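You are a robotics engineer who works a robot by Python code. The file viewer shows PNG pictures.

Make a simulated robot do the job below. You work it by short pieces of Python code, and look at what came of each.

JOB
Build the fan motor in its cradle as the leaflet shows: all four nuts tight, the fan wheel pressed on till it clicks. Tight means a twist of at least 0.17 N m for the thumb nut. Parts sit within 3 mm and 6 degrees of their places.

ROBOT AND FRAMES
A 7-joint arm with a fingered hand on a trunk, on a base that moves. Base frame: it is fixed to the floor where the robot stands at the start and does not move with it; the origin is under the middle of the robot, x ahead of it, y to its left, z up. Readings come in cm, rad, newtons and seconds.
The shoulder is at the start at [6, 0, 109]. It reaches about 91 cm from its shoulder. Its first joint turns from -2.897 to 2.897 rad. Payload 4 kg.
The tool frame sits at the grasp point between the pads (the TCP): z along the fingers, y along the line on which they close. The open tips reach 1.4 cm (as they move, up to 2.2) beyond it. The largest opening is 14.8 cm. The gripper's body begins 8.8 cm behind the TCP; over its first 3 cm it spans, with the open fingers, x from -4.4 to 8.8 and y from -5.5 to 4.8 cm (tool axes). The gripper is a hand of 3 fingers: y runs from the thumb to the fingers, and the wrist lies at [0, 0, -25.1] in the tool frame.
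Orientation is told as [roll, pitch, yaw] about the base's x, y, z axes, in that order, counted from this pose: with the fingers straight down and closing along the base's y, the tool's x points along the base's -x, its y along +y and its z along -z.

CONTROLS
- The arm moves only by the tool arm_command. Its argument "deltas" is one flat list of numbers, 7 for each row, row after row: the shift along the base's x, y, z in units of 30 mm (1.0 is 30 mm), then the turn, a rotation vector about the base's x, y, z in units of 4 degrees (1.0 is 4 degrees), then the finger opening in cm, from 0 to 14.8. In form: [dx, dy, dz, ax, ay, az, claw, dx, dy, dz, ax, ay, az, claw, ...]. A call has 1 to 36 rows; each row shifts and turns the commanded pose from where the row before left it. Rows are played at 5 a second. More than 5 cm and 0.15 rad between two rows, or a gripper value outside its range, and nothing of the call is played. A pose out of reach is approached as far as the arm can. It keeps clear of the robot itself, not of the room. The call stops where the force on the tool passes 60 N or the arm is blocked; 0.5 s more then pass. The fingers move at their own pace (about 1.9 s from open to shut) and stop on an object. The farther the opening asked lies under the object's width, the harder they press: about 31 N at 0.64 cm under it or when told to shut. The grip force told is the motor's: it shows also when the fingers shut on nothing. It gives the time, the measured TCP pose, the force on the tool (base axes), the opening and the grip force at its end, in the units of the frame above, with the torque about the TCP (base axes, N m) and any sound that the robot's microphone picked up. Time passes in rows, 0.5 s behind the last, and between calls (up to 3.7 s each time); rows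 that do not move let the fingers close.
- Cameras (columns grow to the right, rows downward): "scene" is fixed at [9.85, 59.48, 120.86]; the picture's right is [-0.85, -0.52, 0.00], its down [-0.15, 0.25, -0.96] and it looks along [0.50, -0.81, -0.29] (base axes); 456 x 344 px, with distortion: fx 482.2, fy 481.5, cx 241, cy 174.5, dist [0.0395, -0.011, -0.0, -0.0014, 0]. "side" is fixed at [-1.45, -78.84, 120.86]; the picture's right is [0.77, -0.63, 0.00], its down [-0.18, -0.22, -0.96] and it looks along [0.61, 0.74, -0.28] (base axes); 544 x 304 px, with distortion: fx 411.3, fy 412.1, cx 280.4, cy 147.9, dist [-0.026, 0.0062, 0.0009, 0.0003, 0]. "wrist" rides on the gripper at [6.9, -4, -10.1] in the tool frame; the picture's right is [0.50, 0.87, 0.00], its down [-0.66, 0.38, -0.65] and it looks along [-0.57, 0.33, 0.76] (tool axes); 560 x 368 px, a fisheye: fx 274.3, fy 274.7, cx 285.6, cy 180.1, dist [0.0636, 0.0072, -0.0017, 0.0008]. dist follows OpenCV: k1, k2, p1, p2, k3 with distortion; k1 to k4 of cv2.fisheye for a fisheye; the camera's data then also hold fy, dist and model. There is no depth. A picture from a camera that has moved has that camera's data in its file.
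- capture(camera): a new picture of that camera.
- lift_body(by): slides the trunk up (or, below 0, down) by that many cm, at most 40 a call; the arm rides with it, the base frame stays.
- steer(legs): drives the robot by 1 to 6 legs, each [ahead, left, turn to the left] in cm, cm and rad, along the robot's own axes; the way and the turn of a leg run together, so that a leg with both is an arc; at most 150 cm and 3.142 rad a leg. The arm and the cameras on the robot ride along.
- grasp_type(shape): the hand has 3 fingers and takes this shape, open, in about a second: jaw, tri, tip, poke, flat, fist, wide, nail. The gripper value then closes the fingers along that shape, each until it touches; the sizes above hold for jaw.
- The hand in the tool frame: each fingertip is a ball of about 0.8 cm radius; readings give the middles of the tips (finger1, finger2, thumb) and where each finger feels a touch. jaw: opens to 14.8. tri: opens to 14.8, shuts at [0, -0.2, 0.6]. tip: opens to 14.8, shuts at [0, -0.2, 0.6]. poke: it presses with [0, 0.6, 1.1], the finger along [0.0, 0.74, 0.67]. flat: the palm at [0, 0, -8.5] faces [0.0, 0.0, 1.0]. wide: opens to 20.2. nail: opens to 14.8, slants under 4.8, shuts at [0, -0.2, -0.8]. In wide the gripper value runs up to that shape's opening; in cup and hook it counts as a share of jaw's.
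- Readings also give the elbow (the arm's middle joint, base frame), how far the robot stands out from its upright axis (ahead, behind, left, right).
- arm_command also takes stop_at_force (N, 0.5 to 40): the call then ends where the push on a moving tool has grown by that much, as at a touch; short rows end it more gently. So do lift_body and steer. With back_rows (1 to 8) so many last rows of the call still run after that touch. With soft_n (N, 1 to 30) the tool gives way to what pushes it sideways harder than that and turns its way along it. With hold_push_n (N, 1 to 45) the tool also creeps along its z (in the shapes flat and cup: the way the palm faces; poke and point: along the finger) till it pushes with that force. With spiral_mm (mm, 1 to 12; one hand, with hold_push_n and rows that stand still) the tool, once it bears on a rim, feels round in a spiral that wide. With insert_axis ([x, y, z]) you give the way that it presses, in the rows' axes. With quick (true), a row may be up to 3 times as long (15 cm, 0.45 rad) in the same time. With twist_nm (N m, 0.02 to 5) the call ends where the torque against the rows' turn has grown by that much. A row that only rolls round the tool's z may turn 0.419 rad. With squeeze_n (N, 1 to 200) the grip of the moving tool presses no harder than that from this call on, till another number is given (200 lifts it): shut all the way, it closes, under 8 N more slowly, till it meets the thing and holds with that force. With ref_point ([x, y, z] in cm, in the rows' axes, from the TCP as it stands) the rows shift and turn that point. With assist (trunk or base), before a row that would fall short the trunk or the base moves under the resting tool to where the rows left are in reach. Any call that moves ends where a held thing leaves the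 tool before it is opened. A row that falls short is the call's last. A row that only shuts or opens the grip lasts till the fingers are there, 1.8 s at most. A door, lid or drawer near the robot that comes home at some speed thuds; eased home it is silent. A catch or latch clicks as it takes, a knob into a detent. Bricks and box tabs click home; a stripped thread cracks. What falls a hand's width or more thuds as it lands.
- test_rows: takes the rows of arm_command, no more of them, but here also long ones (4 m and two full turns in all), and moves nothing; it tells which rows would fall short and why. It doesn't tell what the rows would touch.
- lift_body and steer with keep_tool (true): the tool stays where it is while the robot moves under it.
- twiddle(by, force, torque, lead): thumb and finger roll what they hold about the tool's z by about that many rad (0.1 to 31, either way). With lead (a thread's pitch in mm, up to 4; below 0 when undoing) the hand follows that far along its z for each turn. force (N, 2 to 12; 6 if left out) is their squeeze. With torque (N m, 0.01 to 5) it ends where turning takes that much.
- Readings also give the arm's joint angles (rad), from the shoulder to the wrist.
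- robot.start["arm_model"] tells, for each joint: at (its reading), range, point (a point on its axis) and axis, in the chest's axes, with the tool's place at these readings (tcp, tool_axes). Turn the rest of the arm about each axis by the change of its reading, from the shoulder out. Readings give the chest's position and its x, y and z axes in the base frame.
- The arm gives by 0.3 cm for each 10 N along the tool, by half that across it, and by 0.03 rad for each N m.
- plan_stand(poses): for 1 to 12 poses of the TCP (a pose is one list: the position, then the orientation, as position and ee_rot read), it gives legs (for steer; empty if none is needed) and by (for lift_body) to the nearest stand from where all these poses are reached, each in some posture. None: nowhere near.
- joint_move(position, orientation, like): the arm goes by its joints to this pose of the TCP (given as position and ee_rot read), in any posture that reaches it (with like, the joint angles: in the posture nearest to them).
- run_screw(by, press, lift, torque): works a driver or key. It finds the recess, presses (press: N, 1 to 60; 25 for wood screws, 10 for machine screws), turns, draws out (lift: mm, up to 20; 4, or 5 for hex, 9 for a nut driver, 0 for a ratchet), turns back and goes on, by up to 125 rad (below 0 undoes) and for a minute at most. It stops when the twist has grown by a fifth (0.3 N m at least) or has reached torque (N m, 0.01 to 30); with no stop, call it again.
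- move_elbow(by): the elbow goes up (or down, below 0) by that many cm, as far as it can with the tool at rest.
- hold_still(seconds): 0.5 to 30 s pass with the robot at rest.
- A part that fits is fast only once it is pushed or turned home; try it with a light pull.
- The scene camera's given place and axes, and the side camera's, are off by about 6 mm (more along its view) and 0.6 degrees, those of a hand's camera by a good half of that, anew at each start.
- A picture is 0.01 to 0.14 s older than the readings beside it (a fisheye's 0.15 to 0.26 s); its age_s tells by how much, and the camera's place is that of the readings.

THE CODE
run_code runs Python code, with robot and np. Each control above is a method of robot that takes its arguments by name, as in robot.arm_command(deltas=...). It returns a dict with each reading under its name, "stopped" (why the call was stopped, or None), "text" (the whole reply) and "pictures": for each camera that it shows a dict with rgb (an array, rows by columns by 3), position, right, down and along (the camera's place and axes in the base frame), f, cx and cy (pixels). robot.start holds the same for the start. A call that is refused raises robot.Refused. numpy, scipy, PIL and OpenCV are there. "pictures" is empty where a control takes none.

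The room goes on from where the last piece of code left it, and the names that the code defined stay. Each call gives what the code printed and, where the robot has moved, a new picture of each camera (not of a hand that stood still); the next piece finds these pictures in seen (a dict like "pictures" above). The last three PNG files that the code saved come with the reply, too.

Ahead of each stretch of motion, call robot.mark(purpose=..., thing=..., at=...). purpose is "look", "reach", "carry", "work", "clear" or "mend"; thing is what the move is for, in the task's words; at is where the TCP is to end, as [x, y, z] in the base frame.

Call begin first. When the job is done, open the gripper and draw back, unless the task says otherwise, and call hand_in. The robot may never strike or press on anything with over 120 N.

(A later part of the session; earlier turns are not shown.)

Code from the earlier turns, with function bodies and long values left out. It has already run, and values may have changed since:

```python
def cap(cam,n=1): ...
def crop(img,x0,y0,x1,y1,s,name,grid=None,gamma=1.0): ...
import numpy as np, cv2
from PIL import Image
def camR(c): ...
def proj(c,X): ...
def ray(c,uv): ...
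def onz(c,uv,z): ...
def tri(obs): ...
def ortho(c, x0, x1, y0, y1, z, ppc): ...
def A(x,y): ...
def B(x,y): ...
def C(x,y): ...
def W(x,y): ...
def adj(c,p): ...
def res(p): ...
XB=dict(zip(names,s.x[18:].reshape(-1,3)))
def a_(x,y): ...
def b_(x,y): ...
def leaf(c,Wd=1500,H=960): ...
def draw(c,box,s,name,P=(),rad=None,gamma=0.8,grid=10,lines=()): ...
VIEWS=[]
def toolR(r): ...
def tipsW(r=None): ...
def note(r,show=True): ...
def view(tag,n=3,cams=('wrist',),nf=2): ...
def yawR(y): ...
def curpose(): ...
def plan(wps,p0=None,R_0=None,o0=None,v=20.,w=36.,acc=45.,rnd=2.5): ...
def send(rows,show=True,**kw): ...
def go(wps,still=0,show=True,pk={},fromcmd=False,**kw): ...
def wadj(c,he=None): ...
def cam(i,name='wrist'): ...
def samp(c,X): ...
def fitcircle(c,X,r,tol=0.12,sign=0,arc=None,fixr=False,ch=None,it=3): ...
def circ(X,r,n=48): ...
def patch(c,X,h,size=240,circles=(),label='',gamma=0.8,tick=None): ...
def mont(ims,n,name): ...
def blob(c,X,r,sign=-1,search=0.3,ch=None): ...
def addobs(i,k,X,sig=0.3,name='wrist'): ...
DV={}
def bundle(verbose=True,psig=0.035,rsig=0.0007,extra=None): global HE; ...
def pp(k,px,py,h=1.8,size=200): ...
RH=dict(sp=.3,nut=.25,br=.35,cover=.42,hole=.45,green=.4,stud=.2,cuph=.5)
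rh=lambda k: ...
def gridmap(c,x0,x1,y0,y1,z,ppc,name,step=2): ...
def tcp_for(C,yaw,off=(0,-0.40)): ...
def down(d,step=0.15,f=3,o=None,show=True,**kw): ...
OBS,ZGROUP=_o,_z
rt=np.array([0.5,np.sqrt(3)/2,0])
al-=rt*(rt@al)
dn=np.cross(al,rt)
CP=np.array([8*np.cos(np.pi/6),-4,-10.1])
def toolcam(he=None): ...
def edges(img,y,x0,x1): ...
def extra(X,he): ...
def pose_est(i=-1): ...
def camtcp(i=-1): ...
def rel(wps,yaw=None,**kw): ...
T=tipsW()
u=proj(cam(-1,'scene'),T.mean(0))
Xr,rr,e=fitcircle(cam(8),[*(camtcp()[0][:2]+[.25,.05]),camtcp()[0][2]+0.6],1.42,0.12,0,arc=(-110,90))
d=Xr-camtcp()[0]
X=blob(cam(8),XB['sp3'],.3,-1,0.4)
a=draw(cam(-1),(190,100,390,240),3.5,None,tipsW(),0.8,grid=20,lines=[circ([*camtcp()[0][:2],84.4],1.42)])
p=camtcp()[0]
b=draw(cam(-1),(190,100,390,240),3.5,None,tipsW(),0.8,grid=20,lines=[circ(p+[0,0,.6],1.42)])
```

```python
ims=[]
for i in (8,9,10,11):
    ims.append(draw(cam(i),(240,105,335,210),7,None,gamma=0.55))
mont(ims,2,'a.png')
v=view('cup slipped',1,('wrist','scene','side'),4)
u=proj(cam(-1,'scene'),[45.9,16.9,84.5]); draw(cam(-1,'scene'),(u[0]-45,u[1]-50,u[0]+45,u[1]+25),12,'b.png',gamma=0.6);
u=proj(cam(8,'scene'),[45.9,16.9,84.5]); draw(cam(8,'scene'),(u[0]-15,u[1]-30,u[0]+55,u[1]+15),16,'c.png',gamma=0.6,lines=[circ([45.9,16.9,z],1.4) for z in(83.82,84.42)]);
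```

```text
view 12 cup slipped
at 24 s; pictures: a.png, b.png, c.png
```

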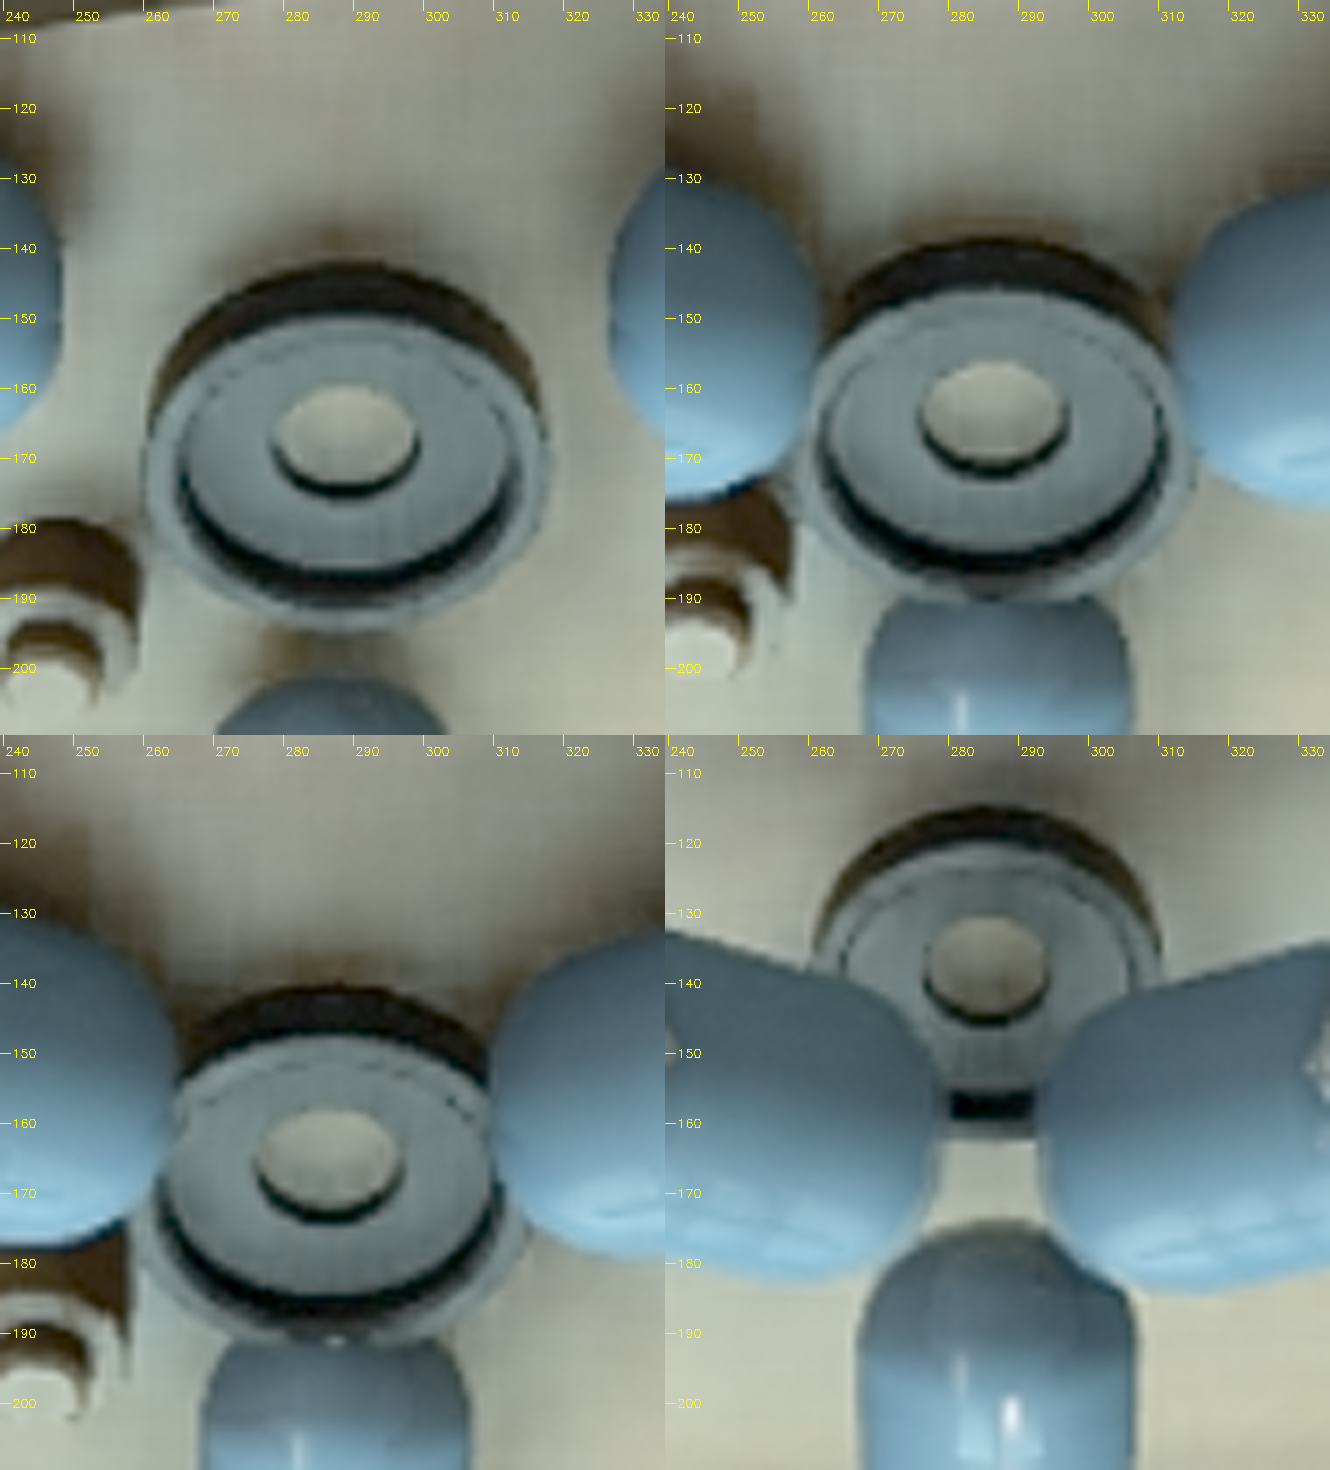

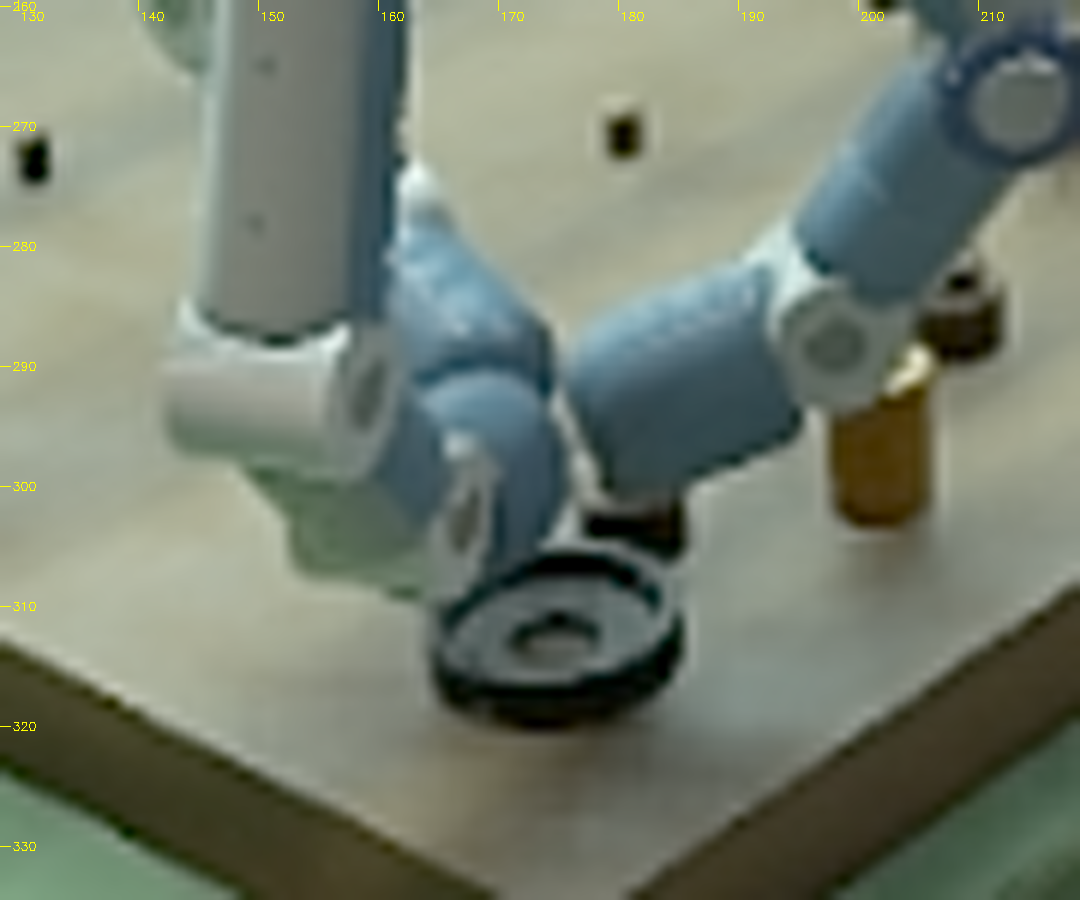

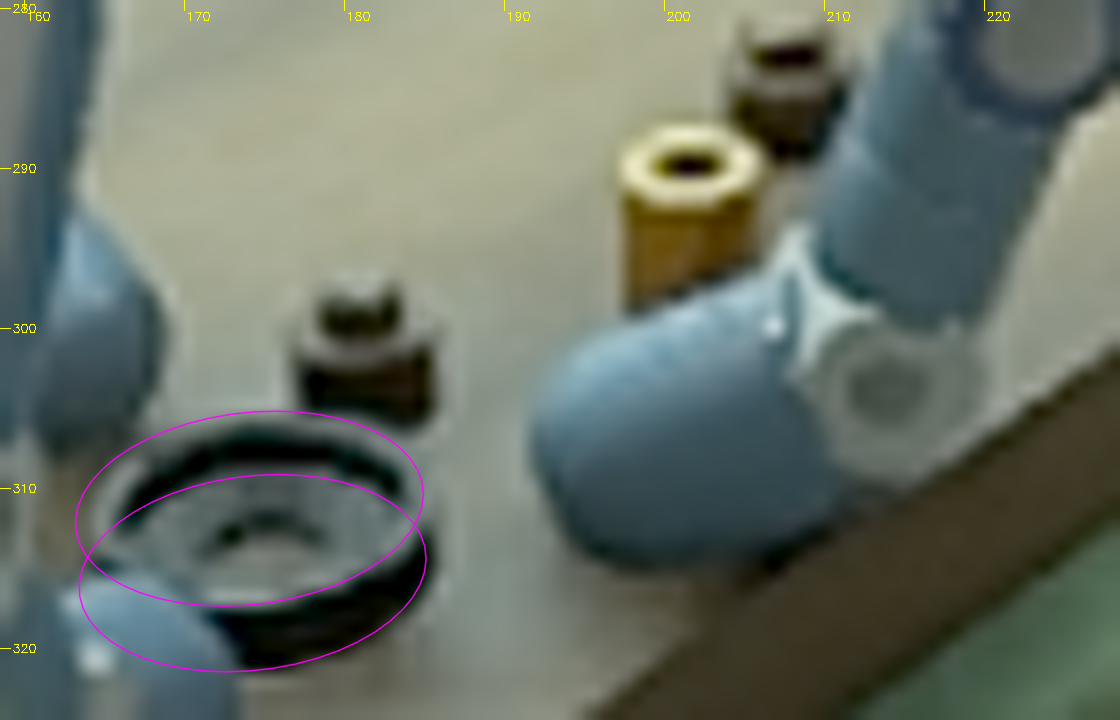

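```python
robot.mark(purpose='mend',thing='black cup, which slipped out of the grip',at=[45.95,16.85,83.8])
r=send([[0,0,0,0,0,0,3.9],[0,0,0,0,0,0,3.9],[0,0,-.7/3,0,0,0,3.9],[0,0,-.7/3,0,0,0,3.9],[0,0,-.3/3,0,0,0,3.9]])
r=down(1.2,0.15,4)
v=view('cup again',2)
a=draw(cam(-1),(220,115,355,230),5,None,tipsW(),0.8,gamma=0.6)
r=send([[0,0,0,0,0,0,0]]*6,squeeze_n=14,hold_push_n=6)
r=note(robot.hold_still(seconds=0.5))
v=view('cup shut 14',2,('wrist','scene'),4)
b=draw(cam(-1),(220,115,355,230),5,None,tipsW(),0.8,gamma=0.6)
mont([a,b],2,'a.png')
u=proj(cam(-1,'scene'),[45.9,16.9,84.5]); draw(cam(-1,'scene'),(u[0]-45,u[1]-50,u[0]+55,u[1]+25),12,'b.png',gamma=0.6);
```

```text
t: 26.3 | position: [45.92, 16.73, 84.57] | ee_rot: [-0.003, -0.003, -0.79] | force: [0.0, 0.2, -0.5] | ft_torque: [0.01, 0.0, 0.0] | opening: 3.65 | gripper_force: 0.0 | shape: nail | fingertips: [[2.4, 1.44, -0.77], [-2.42, 1.41, -0.82], [0.07, -2.7, -0.83]] | joints allow a turn about the tool's z of: [4.014, -3.84]
t: 28.1 | position: [45.97, 16.84, 83.78] | ee_rot: [-0.003, -0.003, -0.79] | force: [-0.2, -0.1, 1.3] | ft_torque: [0.03, 0.0, 0.02] | opening: 3.68 | gripper_force: 0.1 | shape: nail | fingertips: [[2.4, 1.44, -0.77], [-2.42, 1.41, -0.82], [0.07, -2.7, -0.83]] | touch: [-, [-1.83, 1.32, -0.01], -] | joints allow a turn about the tool's z of: [4.014, -3.84] | stopped in row 6: the force on the tool changed by as much as was asked; the commanded pose now lies on the row's line, as far along as the tool got
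view 13 cup again
t: 29.9 | position: [46.05, 16.79, 83.56] | ee_rot: [-0.002, -0.003, -0.79] | force: [0.4, -0.2, 6.9] | mean force: [0.29, 0.03, 4.57] | ft_torque: [-0.03, 0.02, -0.05] | opening: 2.64 | gripper_force: 13.7 | shape: nail | fingertips: [[1.71, 0.92, -1.04], [-1.65, 0.95, -1.06], [-0.03, -1.88, -0.91]] | touch: [[1.37, 0.77, -0.72], [-1.26, 0.74, -0.79], [-0.01, -1.44, -0.66]] | joints allow a turn about the tool's z of: [4.014, -3.84]
t: 30.4 | position: [46.05, 16.79, 83.57] | ee_rot: [-0.002, -0.003, -0.79] | force: [-0.7, 0.0, 6.0] | mean force: [-0.66, -0.44, 6.39] | ft_torque: [-0.01, 0.02, -0.01] | opening: 2.64 | gripper_force: 13.9 | shape: nail | fingertips: [[1.71, 0.92, -1.04], [-1.65, 0.95, -1.06], [-0.03, -1.88, -0.91]] | touch: [[1.22, 0.68, -0.68], [-1.21, 0.65, -0.78], [-0.03, -1.42, -0.67]]
view 14 cup shut 14
at 30 s; pictures: scene, wrist, side, a.png, b.png
```

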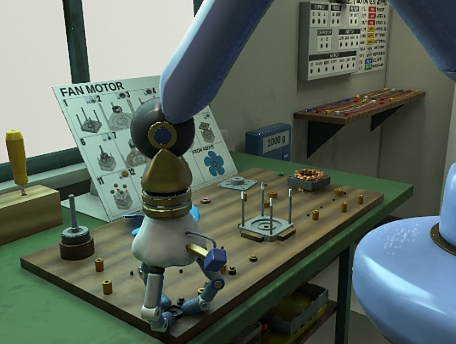

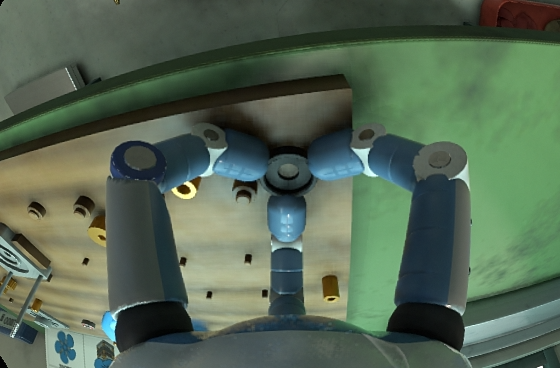

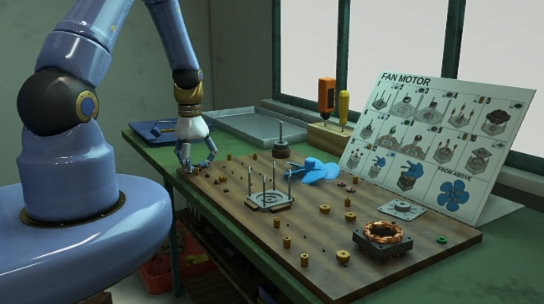

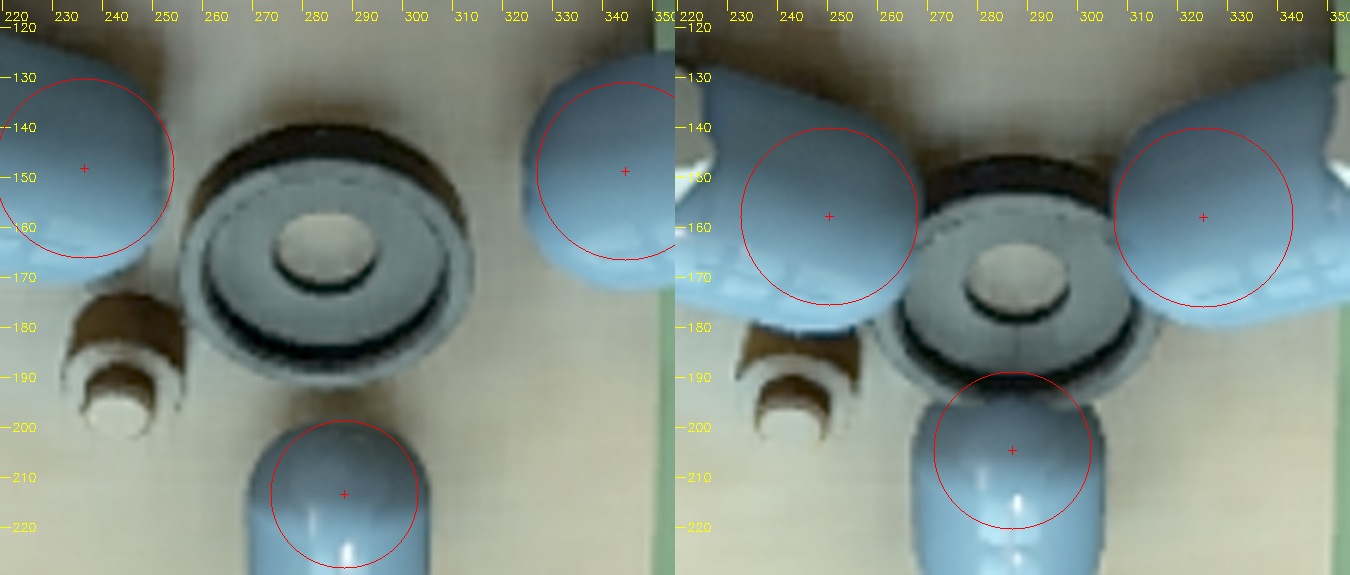

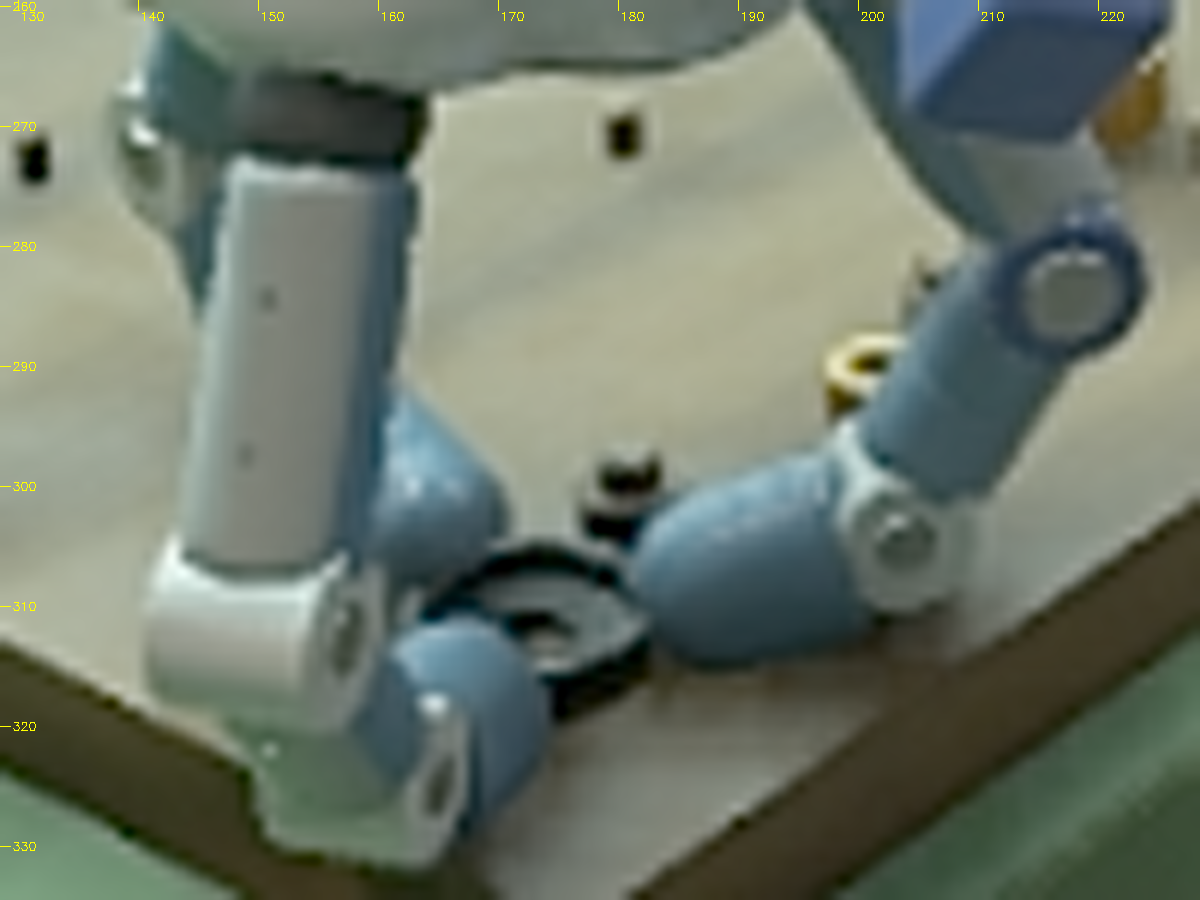

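```python
robot.mark(purpose='carry',thing='black cup',at=[48.6,-13.5,85.0])
r=send([[0,0,.6/3,0,0,0,0],[0,0,.6/3,0,0,0,0]])
v=view('cup lift2',2,('wrist','scene'),4)
a=draw(cam(-1),(220,115,355,230),5,None,tipsW(),0.8,gamma=0.6)
u=proj(cam(-1,'scene'),[45.9,16.9,84.5]); b=draw(cam(-1,'scene'),(u[0]-35,u[1]-40,u[0]+45,u[1]+25),9,None,gamma=0.6);
mont([a,b],2,'a.png')
```

```text
t: 31.1 | position: [46.06, 16.72, 84.62] | ee_rot: [-0.002, -0.003, -0.79] | force: [-0.8, -0.5, 0.5] | ft_torque: [0.04, -0.01, 0.01] | opening: 2.55 | gripper_force: 14.0 | shape: nail | fingertips: [[1.71, 0.92, -1.04], [-1.6, 0.89, -0.91], [-0.03, -1.88, -0.91]] | touch: [[1.26, 0.65, -0.51], [-1.13, 0.68, -0.64], [0.01, -1.43, -0.54]] | joints allow a turn about the tool's z of: [4.014, -3.84]
view 15 cup lift2
at 31 s; pictures: scene, wrist, side, a.png
```

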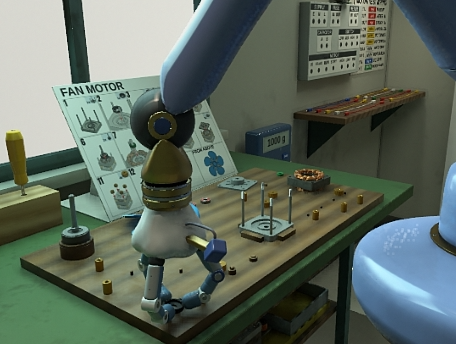

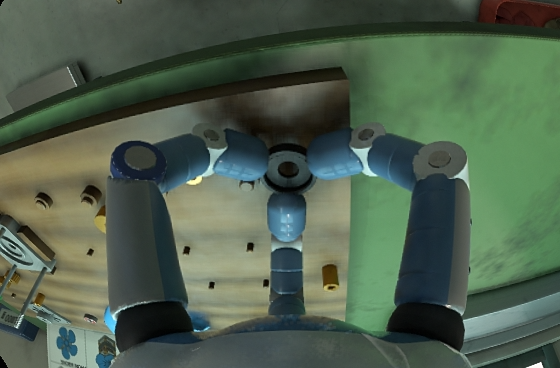

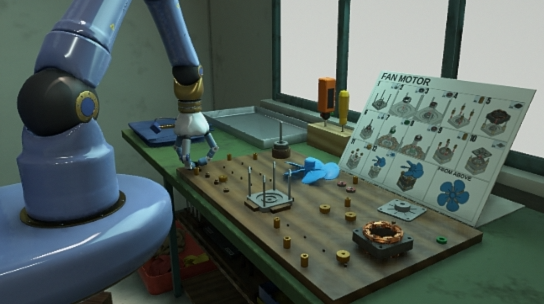

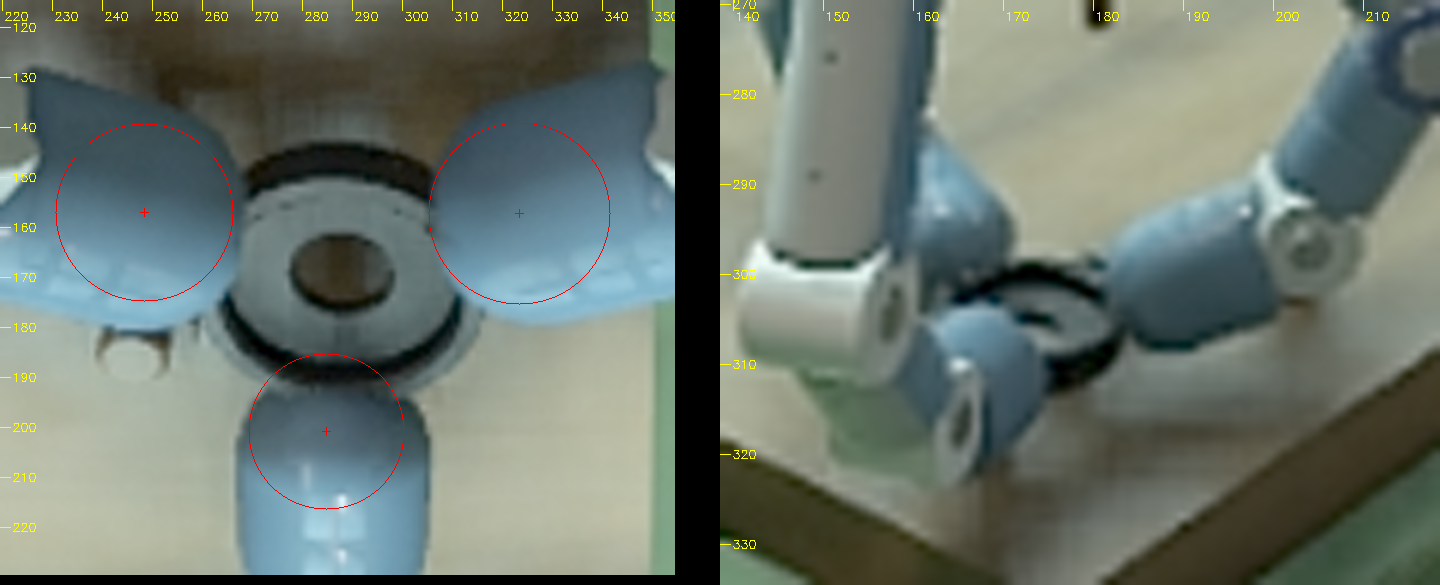

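```python
r=note(robot.hold_still(seconds=1.0))
v=view('cup held',3)
a=draw(cam(-2),(220,115,355,230),5,None,gamma=0.6)
b=draw(cam(-1),(220,115,355,230),5,None,gamma=0.6)
mont([a,b],2,'a.png')
```

```text
t: 32.1 | position: [46.07, 16.74, 84.59] | ee_rot: [-0.003, -0.003, -0.79] | force: [0.0, 0.5, -0.1] | mean force: [-0.06, 0.13, 0.14] | ft_torque: [0.03, 0.0, -0.02] | opening: 2.55 | gripper_force: 14.3 | shape: nail | fingertips: [[1.71, 0.92, -1.04], [-1.6, 0.89, -0.91], [-0.03, -1.88, -0.91]] | touch: [[1.33, 0.61, -0.56], [-1.08, 0.7, -0.6], [-0.04, -1.38, -0.55]]
view 16 cup held
at 32 s; pictures: scene, wrist, side, a.png
```

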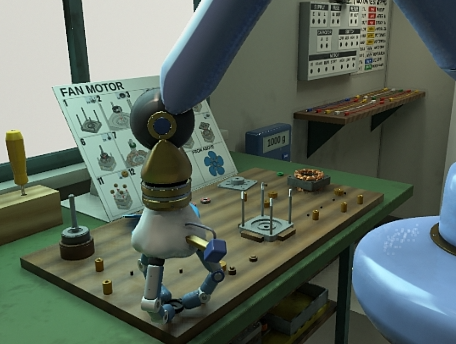

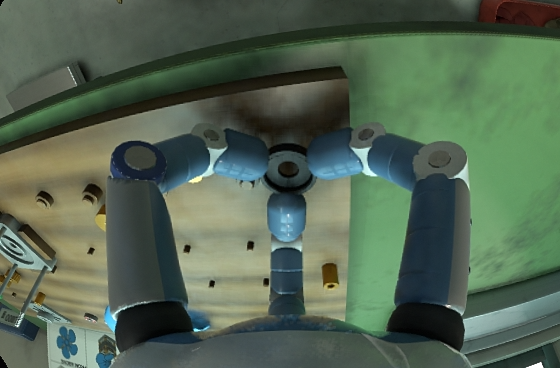

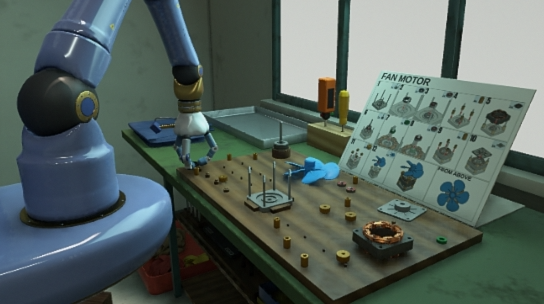

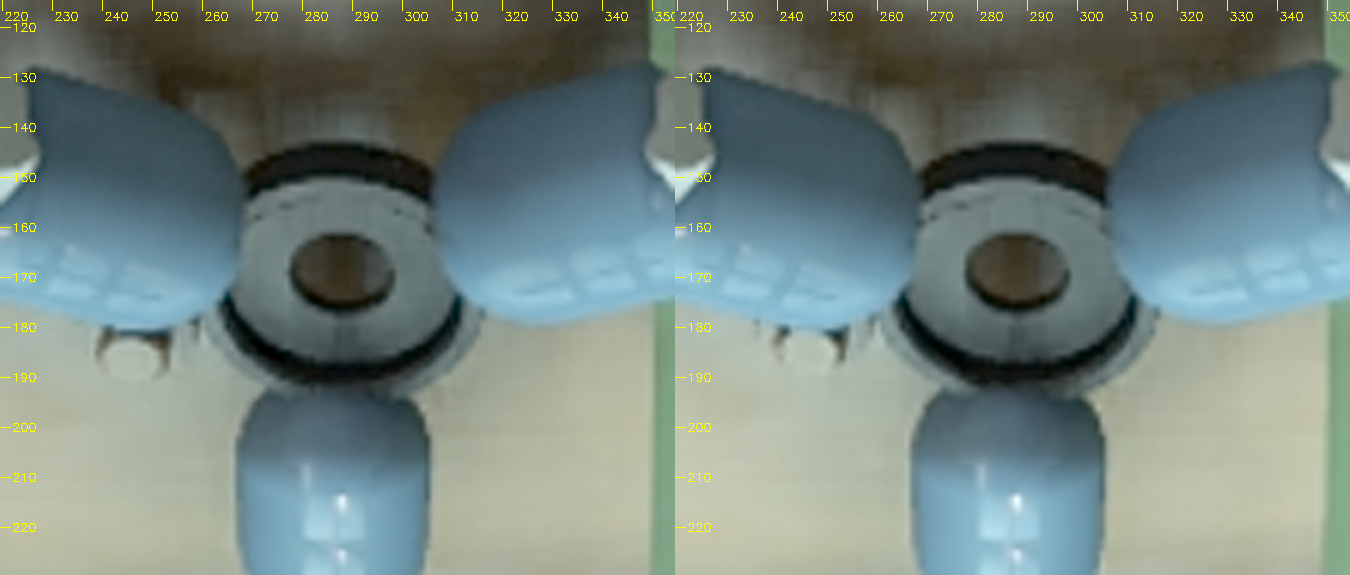

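```python
SD=bundle(False,extra=extra)
SK=['stud_fl','stud_nl','stud_nr','stud_fr']
def studs():
    S=np.array([XB[k] for k in SK]); C=S.mean(0); d=S-C
    a=np.degrees(np.arctan2(d[:,1],d[:,0]))%90; return C,a.mean(),np.linalg.norm(d[:,:2],axis=1).mean()
C,ang,rad=studs(); print(C,ang,rad,XB['hole'])
YC=ang-75
p,_=curpose()
r=go([dict(p=[p[0],p[1],88],v=10),dict(p=[47.6,2,94.3],v=22,rnd=5),dict(p=[C[0],C[1],93.8],yaw=YC,v=22)],still=1)
v=view('cup over base',4,('wrist','scene','side'),2)
draw(cam(-1),(170,0,410,240),4.5,'a.png',[XB[k] for k in SK]+[XB['hole']],grid=20);
gridmap(cam(-1),43.5,53.5,-18.5,-8.5,84.8,90,'b.png',1);
```

```text
[ 48.639 -13.354  91.773] 38.4023506033532 4.362324130123309 [ 48.633 -13.375  84.605]
t: 35.2 | position: [48.65, -13.32, 93.94] | ee_rot: [0.002, -0.003, -0.637] | force: [0.7, -0.7, -0.2] | ft_torque: [0.03, 0.02, 0.04] | opening: 2.47 | gripper_force: 14.2 | shape: nail | fingertips: [[1.71, 0.92, -1.04], [-1.68, 0.85, -0.93], [-0.04, -1.9, -0.9]] | touch: [[1.26, 0.46, -0.55], [-1.17, 0.63, -0.45], [-0.11, -1.32, -0.46]] | joints allow a turn about the tool's z of: [5.061, -2.967]
rows 13 err [0.01 0.03 0.14] rot err deg [-0.01 -0.21  0.1 ]
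view 17 cup over base
at 35 s; pictures: scene, wrist, side, a.png, b.png
```

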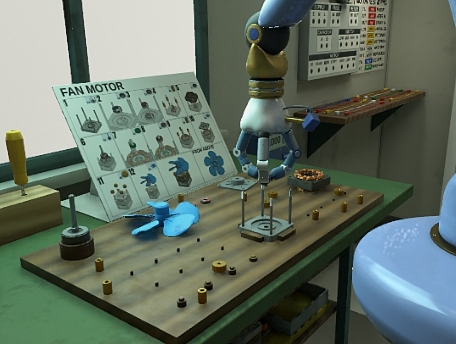

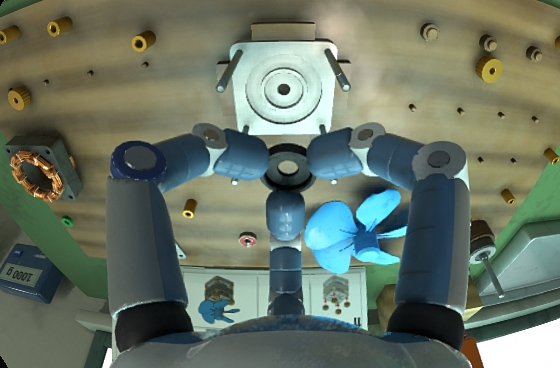

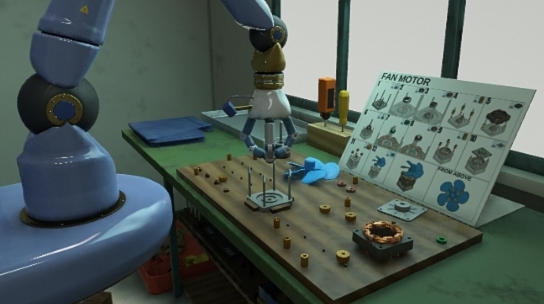

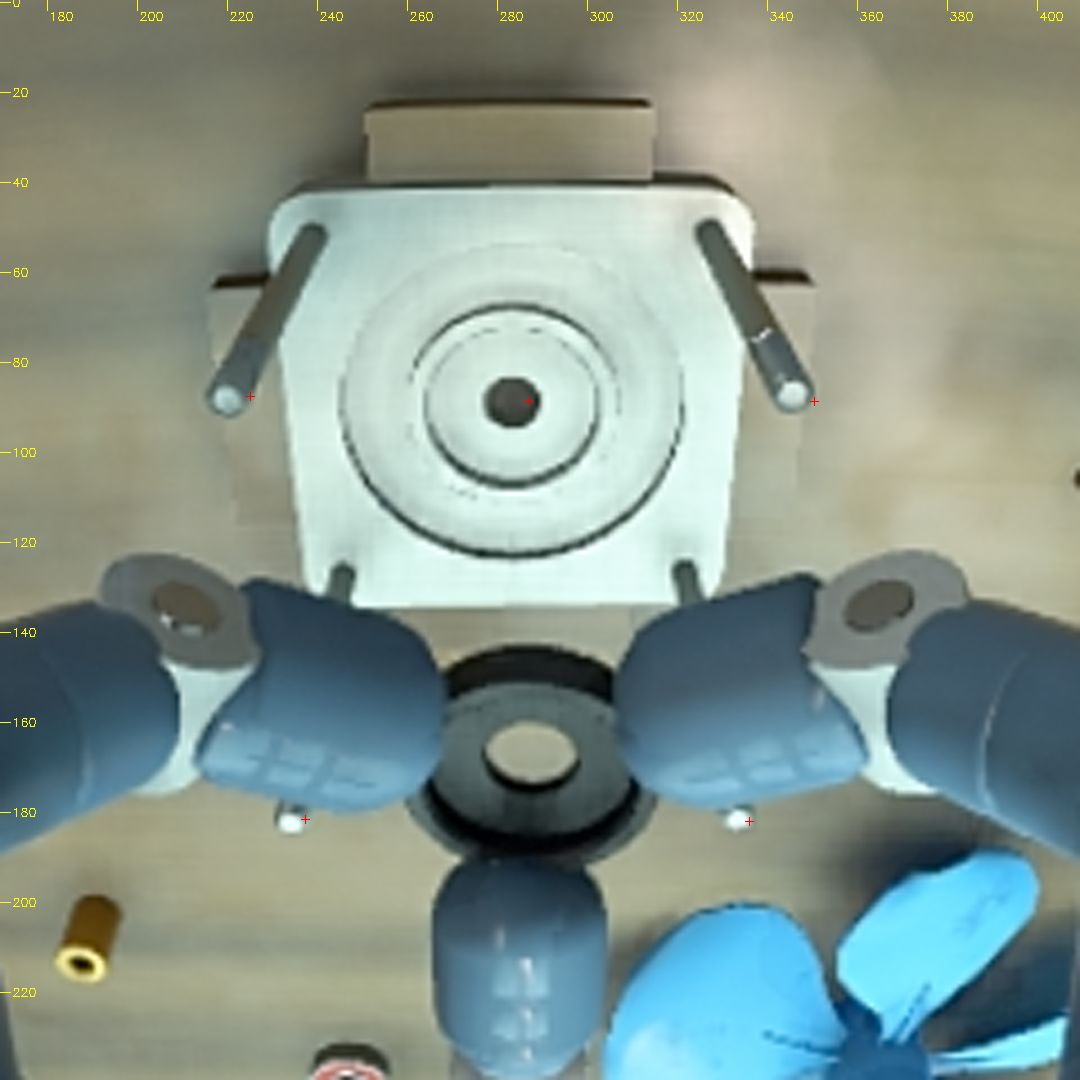

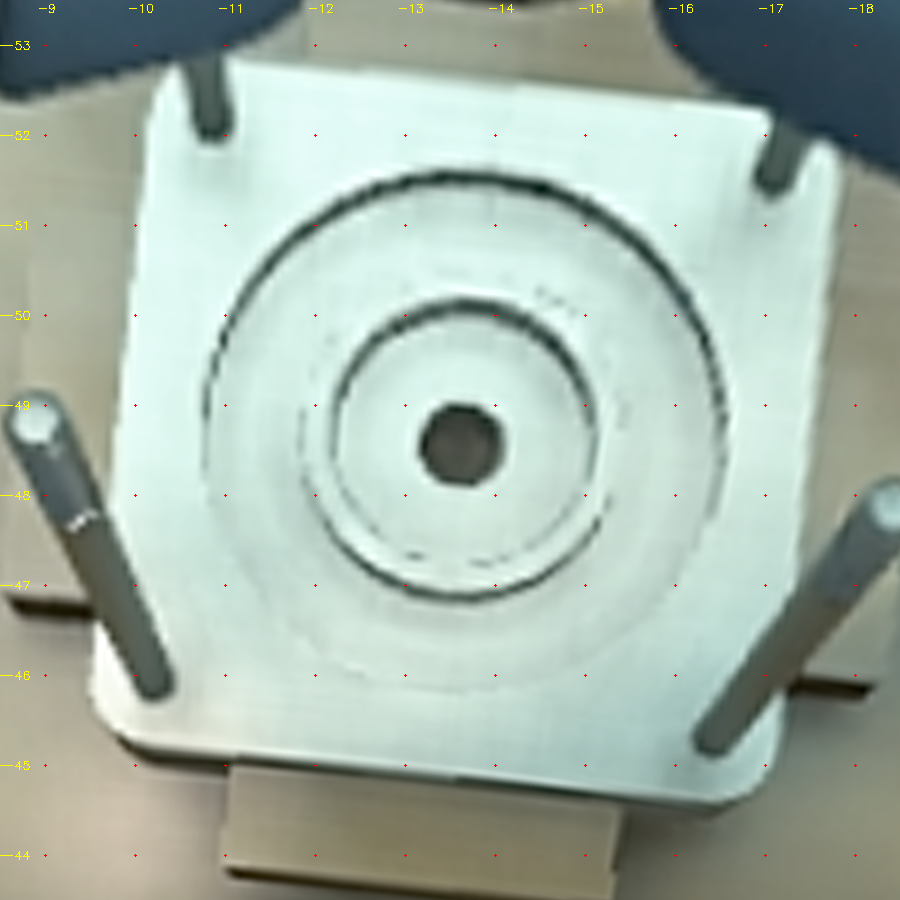

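```python
def auto(i,ks,search=0.45,add=True,name='a.png',sig=0.3):
    ims=[];c=cam(i); i=i%len(VIEWS)
    for k in ks:
        try:
            X=blob(c,XB[k],rh(k),1 if k.startswith('stud') else -1,search)
            ims.append(patch(c,X,1.0,160,[(X,rh(k))],k)); print(k,np.round((X-XB[k])[:2],2),end='; ')
            if add: addobs(i,k,X,sig)
        except Exception as e: print(k,'failed',end='; ')
    print(); mont(ims,8,name)
RH['stud']=0.13
auto(17,SK+['hole','sp5','sp6','sp7','sp8','nut1','nut4','br1','sp1','green'])
SD=bundle(extra=extra); print({i:np.round(d,3) for i,d in DV.items()})
for k in SK+['hole']: print(k,XB[k],SD[k])
print(studs())
```

```text
stud_fl [-0.05 -0.17]; stud_nl [-0.11 -0.24]; stud_nr [-0.   -0.27]; stud_fr [ 0.06 -0.22]; hole [ 0.   -0.27]; sp5 [ 0.26 -0.26]; sp6 [ 0.13 -0.33]; sp7 [ 0.19 -0.36]; sp8 [0.04 0.52]; nut1 [-0.14 -0.4 ]; nut4 [ 0.27 -0.52]; br1 [ 0.23 -0.22]; sp1 [-0.35 -0.31]; green [-0.47  0.27]; 
0 scene rms 0.30 []
0 side rms 0.64 [('sp8', array([-4., -2.]))]
0 wrist rms 0.22 []
1 wrist rms 0.15 []
2 wrist rms 0.09 []
6 wrist rms 0.17 []
7 wrist rms 0.24 []
8 wrist rms 0.06 []
17 wrist rms 0.66 [('green', array([0. , 3.3]))]
HE [-0.079  0.243 -0.685  0.006  0.     0.003] sd [0.036 0.096 0.111 0.002 0.002 0.002]
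{'scene': array([-0.203, -0.056, -0.973,  0.006, -0.004, -0.009]), 'side': array([-0.01 ,  0.003, -0.08 , -0.002,  0.001,  0.002])}
{0: array([ 0.029,  0.008,  0.046,  0.   , -0.001,  0.001]), 1: array([ 0.021, -0.   ,  0.021, -0.   , -0.   , -0.   ]), 2: array([-0.184, -0.035, -0.032, -0.001, -0.001,  0.001]), 6: array([ 0.127, -0.01 ,  0.006, -0.   , -0.   , -0.   ]), 7: array([-0.06 , -0.101, -0.069, -0.001,  0.001,  0.   ]), 8: array([-0.042,  0.009, -0.005,  0.   ,  0.   ,  0.   ]), 17: array([-0.003,  0.107, -0.   ,  0.003,  0.   , -0.005])}
stud_fl [ 51.959 -10.711  91.793] [0.109 0.069 0.097]
stud_nl [ 45.768 -10.025  91.794] [0.103 0.065 0.098]
stud_nr [ 45.106 -16.194  91.792] [0.107 0.077 0.098]
stud_fr [ 51.302 -16.902  91.794] [0.114 0.08  0.097]
hole [ 48.529 -13.499  84.608] [0.107 0.073 0.098]
(array([ 48.534, -13.458,  91.793]), np.float64(38.74377169273165), np.float64(4.400715599692134))
at 35 s; pictures: a.png
```

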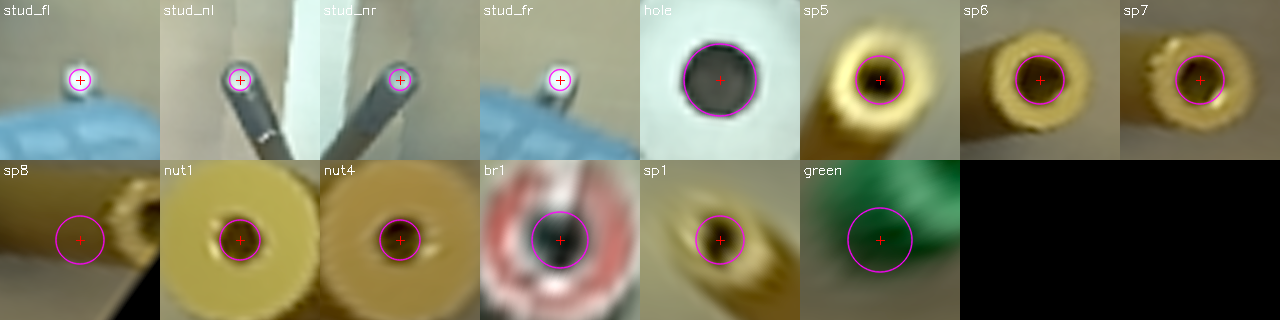

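```python
for k in ('sp8','green'): OBS.pop((17,'wrist',k),None)
def B_(verbose=False):
    return bundle(verbose,psig=0.08,rsig=0.0025,extra=extra)
def camd(i=-1):
    i=i%len(VIEWS); return adj(cam(i),DV[i]) if i in DV else cam(i)
def tcpd(i=-1):
    """tool pose in the map frame from the fitted camera"""
    c=camd(i); t=toolcam(); R=camR(c).T@camR(t); return np.asarray(c['position'])-R@t['position'],R
SD=B_(True); print({i:np.round(d,3) for i,d in DV.items()})
print(studs(),XB['hole'],tcpd())
c=camd(17)
P1,r1,e=fitcircle(c,[*XB['hole'][:2],84.95],1.47,0.08,1,arc=(-75,75)); print('pocket far top',P1,r1,e)
P2,r2,e=fitcircle(c,[*XB['hole'][:2],84.95],1.8,0.08,-1,arc=(115,245)); print('boss near top',P2,r2,e)
P3,r3,e=fitcircle(c,[*XB['hole'][:2],85.05],2.9,0.1,1,arc=(-90,90)); print('recess',P3,r3,e)
P4,r4,e=fitcircle(c,XB['hole'],.45,0.1,1); print('hole',P4,r4,e)
# cup in the tool frame
def intool(i):
    t=dict(toolcam()); t['rgb']=VIEWS[i]['wrist']['rgb']; return t
ims=[]
for i in (14,16,17):
    t=intool(i)
    for z in (-0.3,-0.2,-0.1):
        Hh,rr,e=fitcircle(t,[0,0,z],0.5,0.12,0,arc=(-120,60)); print(i,z,'hole near top edge',Hh,rr,e)
    for z in (-0.8,-0.7,-0.6,-0.5):
        Hh,rr,e=fitcircle(t,[0,0,z],1.42,0.12,0,arc=(-65,5,100,122,180,200)); print(i,z,'rim',Hh,rr,e)
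    ims.append(draw(t,(250,130,325,205),8,None,gamma=0.6,lines=[circ([0,0,-.65],1.42),circ([0,0,-.05],1.42)]))
mont(ims,3,'a.png')
```

```text
0 scene rms 0.22 []
0 side rms 0.20 []
0 wrist rms 0.21 []
1 wrist rms 0.11 []
2 wrist rms 0.08 []
6 wrist rms 0.09 []
7 wrist rms 0.12 []
8 wrist rms 0.03 []
17 wrist rms 0.06 []
HE [-0.073  0.256 -0.665  0.004  0.     0.002] sd [0.044 0.121 0.128 0.002 0.002 0.003]
{'scene': array([-0.143, -0.   , -0.979,  0.006, -0.003, -0.01 ]), 'side': array([-0.024,  0.114, -0.154, -0.002,  0.001,  0.002])}
{0: array([ 0.023, -0.015,  0.061,  0.001, -0.002,  0.001]), 1: array([ 0.026,  0.014,  0.026, -0.   , -0.001,  0.   ]), 2: array([-0.202, -0.02 , -0.064, -0.002, -0.002,  0.001]), 6: array([ 0.115, -0.005,  0.006,  0.   , -0.001, -0.001]), 7: array([-0.057, -0.096, -0.051, -0.002,  0.002,  0.001]), 8: array([-0.052,  0.012,  0.006,  0.   ,  0.   ,  0.   ]), 17: array([ 0.003,  0.084, -0.009,  0.005,  0.002, -0.006])}
(array([ 48.515, -13.446,  91.774]), np.float64(38.59587408266704), np.float64(4.391874915660006)) [ 48.496 -13.465  84.603] (array([ 48.6  , -13.258,  93.736]), array([[-0.801,  0.599,  0.002],
       [ 0.599,  0.801,  0.004],
       [ 0.001,  0.005, -1.   ]]))
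pocket far top [ 48.507 -13.471  84.95 ] 1.4705184898116388 0.009982904548823557
boss near top [ 48.475 -13.455  84.95 ] 1.7433910283510043 0.006679654973348548
recess [ 48.442 -13.461  85.05 ] 2.8929055146488816 0.011230476341770768
hole [ 48.488 -13.465  84.603] 0.48143759203319064 0.00938961080860301
14 -0.3 hole near top edge [ 0.107 -0.176 -0.3  ] 0.4581664014229109 0.02326394445073965
14 -0.2 hole near top edge [ 0.07  -0.065 -0.2  ] 0.5964284962873186 0.01046209241770324
14 -0.1 hole near top edge [-0.007 -0.004 -0.1  ] 0.6313227749691346 0.02614890870581532
14 -0.8 rim [ 0.107 -0.039 -0.8  ] 1.4406141639698873 0.0066010721765030755
14 -0.7 rim [ 0.044  0.019 -0.7  ] 1.4589002735233483 0.007118330087549363
14 -0.6 rim [-0.034  0.043 -0.6  ] 1.4713617653493833 0.009722495797760189
14 -0.5 rim [ 0.049  0.005 -0.5  ] 1.3167917634624242 0.005170028200525811
16 -0.3 hole near top edge [-0.16   0.124 -0.3  ] 0.5242275502421638 0.009139382237366545
16 -0.2 hole near top edge [-0.23   0.152 -0.2  ] 0.527681782530006 0.005177053326427927
16 -0.1 hole near top edge [ 0.341 -0.227 -0.1  ] 0.33608451964224206 0.009672629198259897
16 -0.8 rim [-0.069 -0.011 -0.8  ] 1.333247416190442 0.010051790237267655
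16 -0.7 rim [ 0.164 -0.061 -0.7  ] 1.445330433141474 0.014461758332732222
16 -0.6 rim [ 0.094 -0.019 -0.6  ] 1.4584735365992667 0.018797007580283687
16 -0.5 rim [ 0.024  0.016 -0.5  ] 1.4720552556691964 0.01816402011201035
17 -0.3 hole near top edge [-0.1    0.071 -0.3  ] 0.4866604947854744 0.009672953518911065
17 -0.2 hole near top edge [-0.179  0.115 -0.2  ] 0.4975623406998917 0.00810157917932347
17 -0.1 hole near top edge [ 0.131 -0.1   -0.1  ] 0.3738715030221618 0.01630682541924111
17 -0.8 rim [-0.058  0.045 -0.8  ] 1.3092552788828837 0.017817162528555586
17 -0.7 rim [ 0.108 -0.011 -0.7  ] 1.5244339990854856 0.012223395275153481
17 -0.6 rim [ 0.033  0.027 -0.6  ] 1.54001810561103 0.013212213785713467
17 -0.5 rim [-0.035 -0.023 -0.5  ] 1.5003578888285707 0.016688834796969587
at 35 s; pictures: a.png
```

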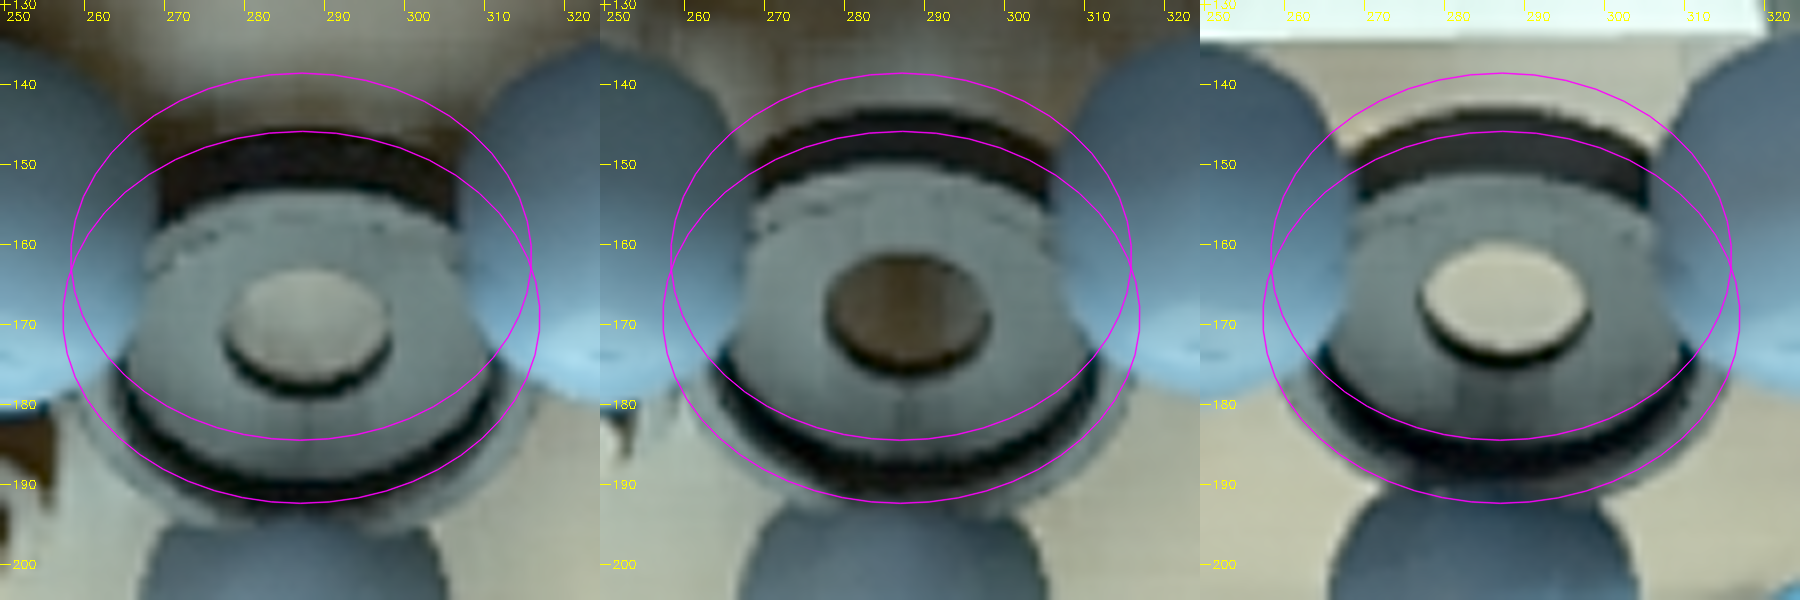

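```python
CEN=np.array([48.495,-13.465])
d=CEN-tcpd()[0][:2]; print(d)
rows=[[d[0]/3,d[1]/3,-.3/3,0,0,0,0]]+[[0,0,-.5/3,0,0,0,0]]*14+[[0,0,-.2/3,0,0,0,0],[0,0,0,0,0,0,0],[0,0,0,0,0,0,0]]
r=send(rows,stop_at_force=3)
v=view('cup low',4,('wrist','scene','side'),2)
draw(cam(-1),(150,40,430,260),4.5,'a.png',[XB[k] for k in SK]+[XB['hole']],grid=20,gamma=0.7,lines=[circ([*CEN,84.95],1.47)]);
```

```text
[-0.105 -0.207]
t: 39.0 | position: [48.43, -13.61, 86.31] | ee_rot: [0.004, -0.002, -0.64] | force: [0.8, 0.6, 1.0] | mean force: [0.61, 0.22, 0.04] | ft_torque: [-0.03, 0.02, -0.02] | opening: 2.44 | gripper_force: 14.1 | shape: nail | fingertips: [[1.64, 0.8, -0.91], [-1.69, 0.78, -0.98], [0.0, -2.05, -0.89]] | touch: [[1.29, 0.53, -0.5], [-1.18, 0.62, -0.38], [-0.04, -1.53, -0.35]] | joints allow a turn about the tool's z of: [5.061, -2.967]
view 18 cup low
at 39 s; pictures: scene, wrist, side, a.png
```

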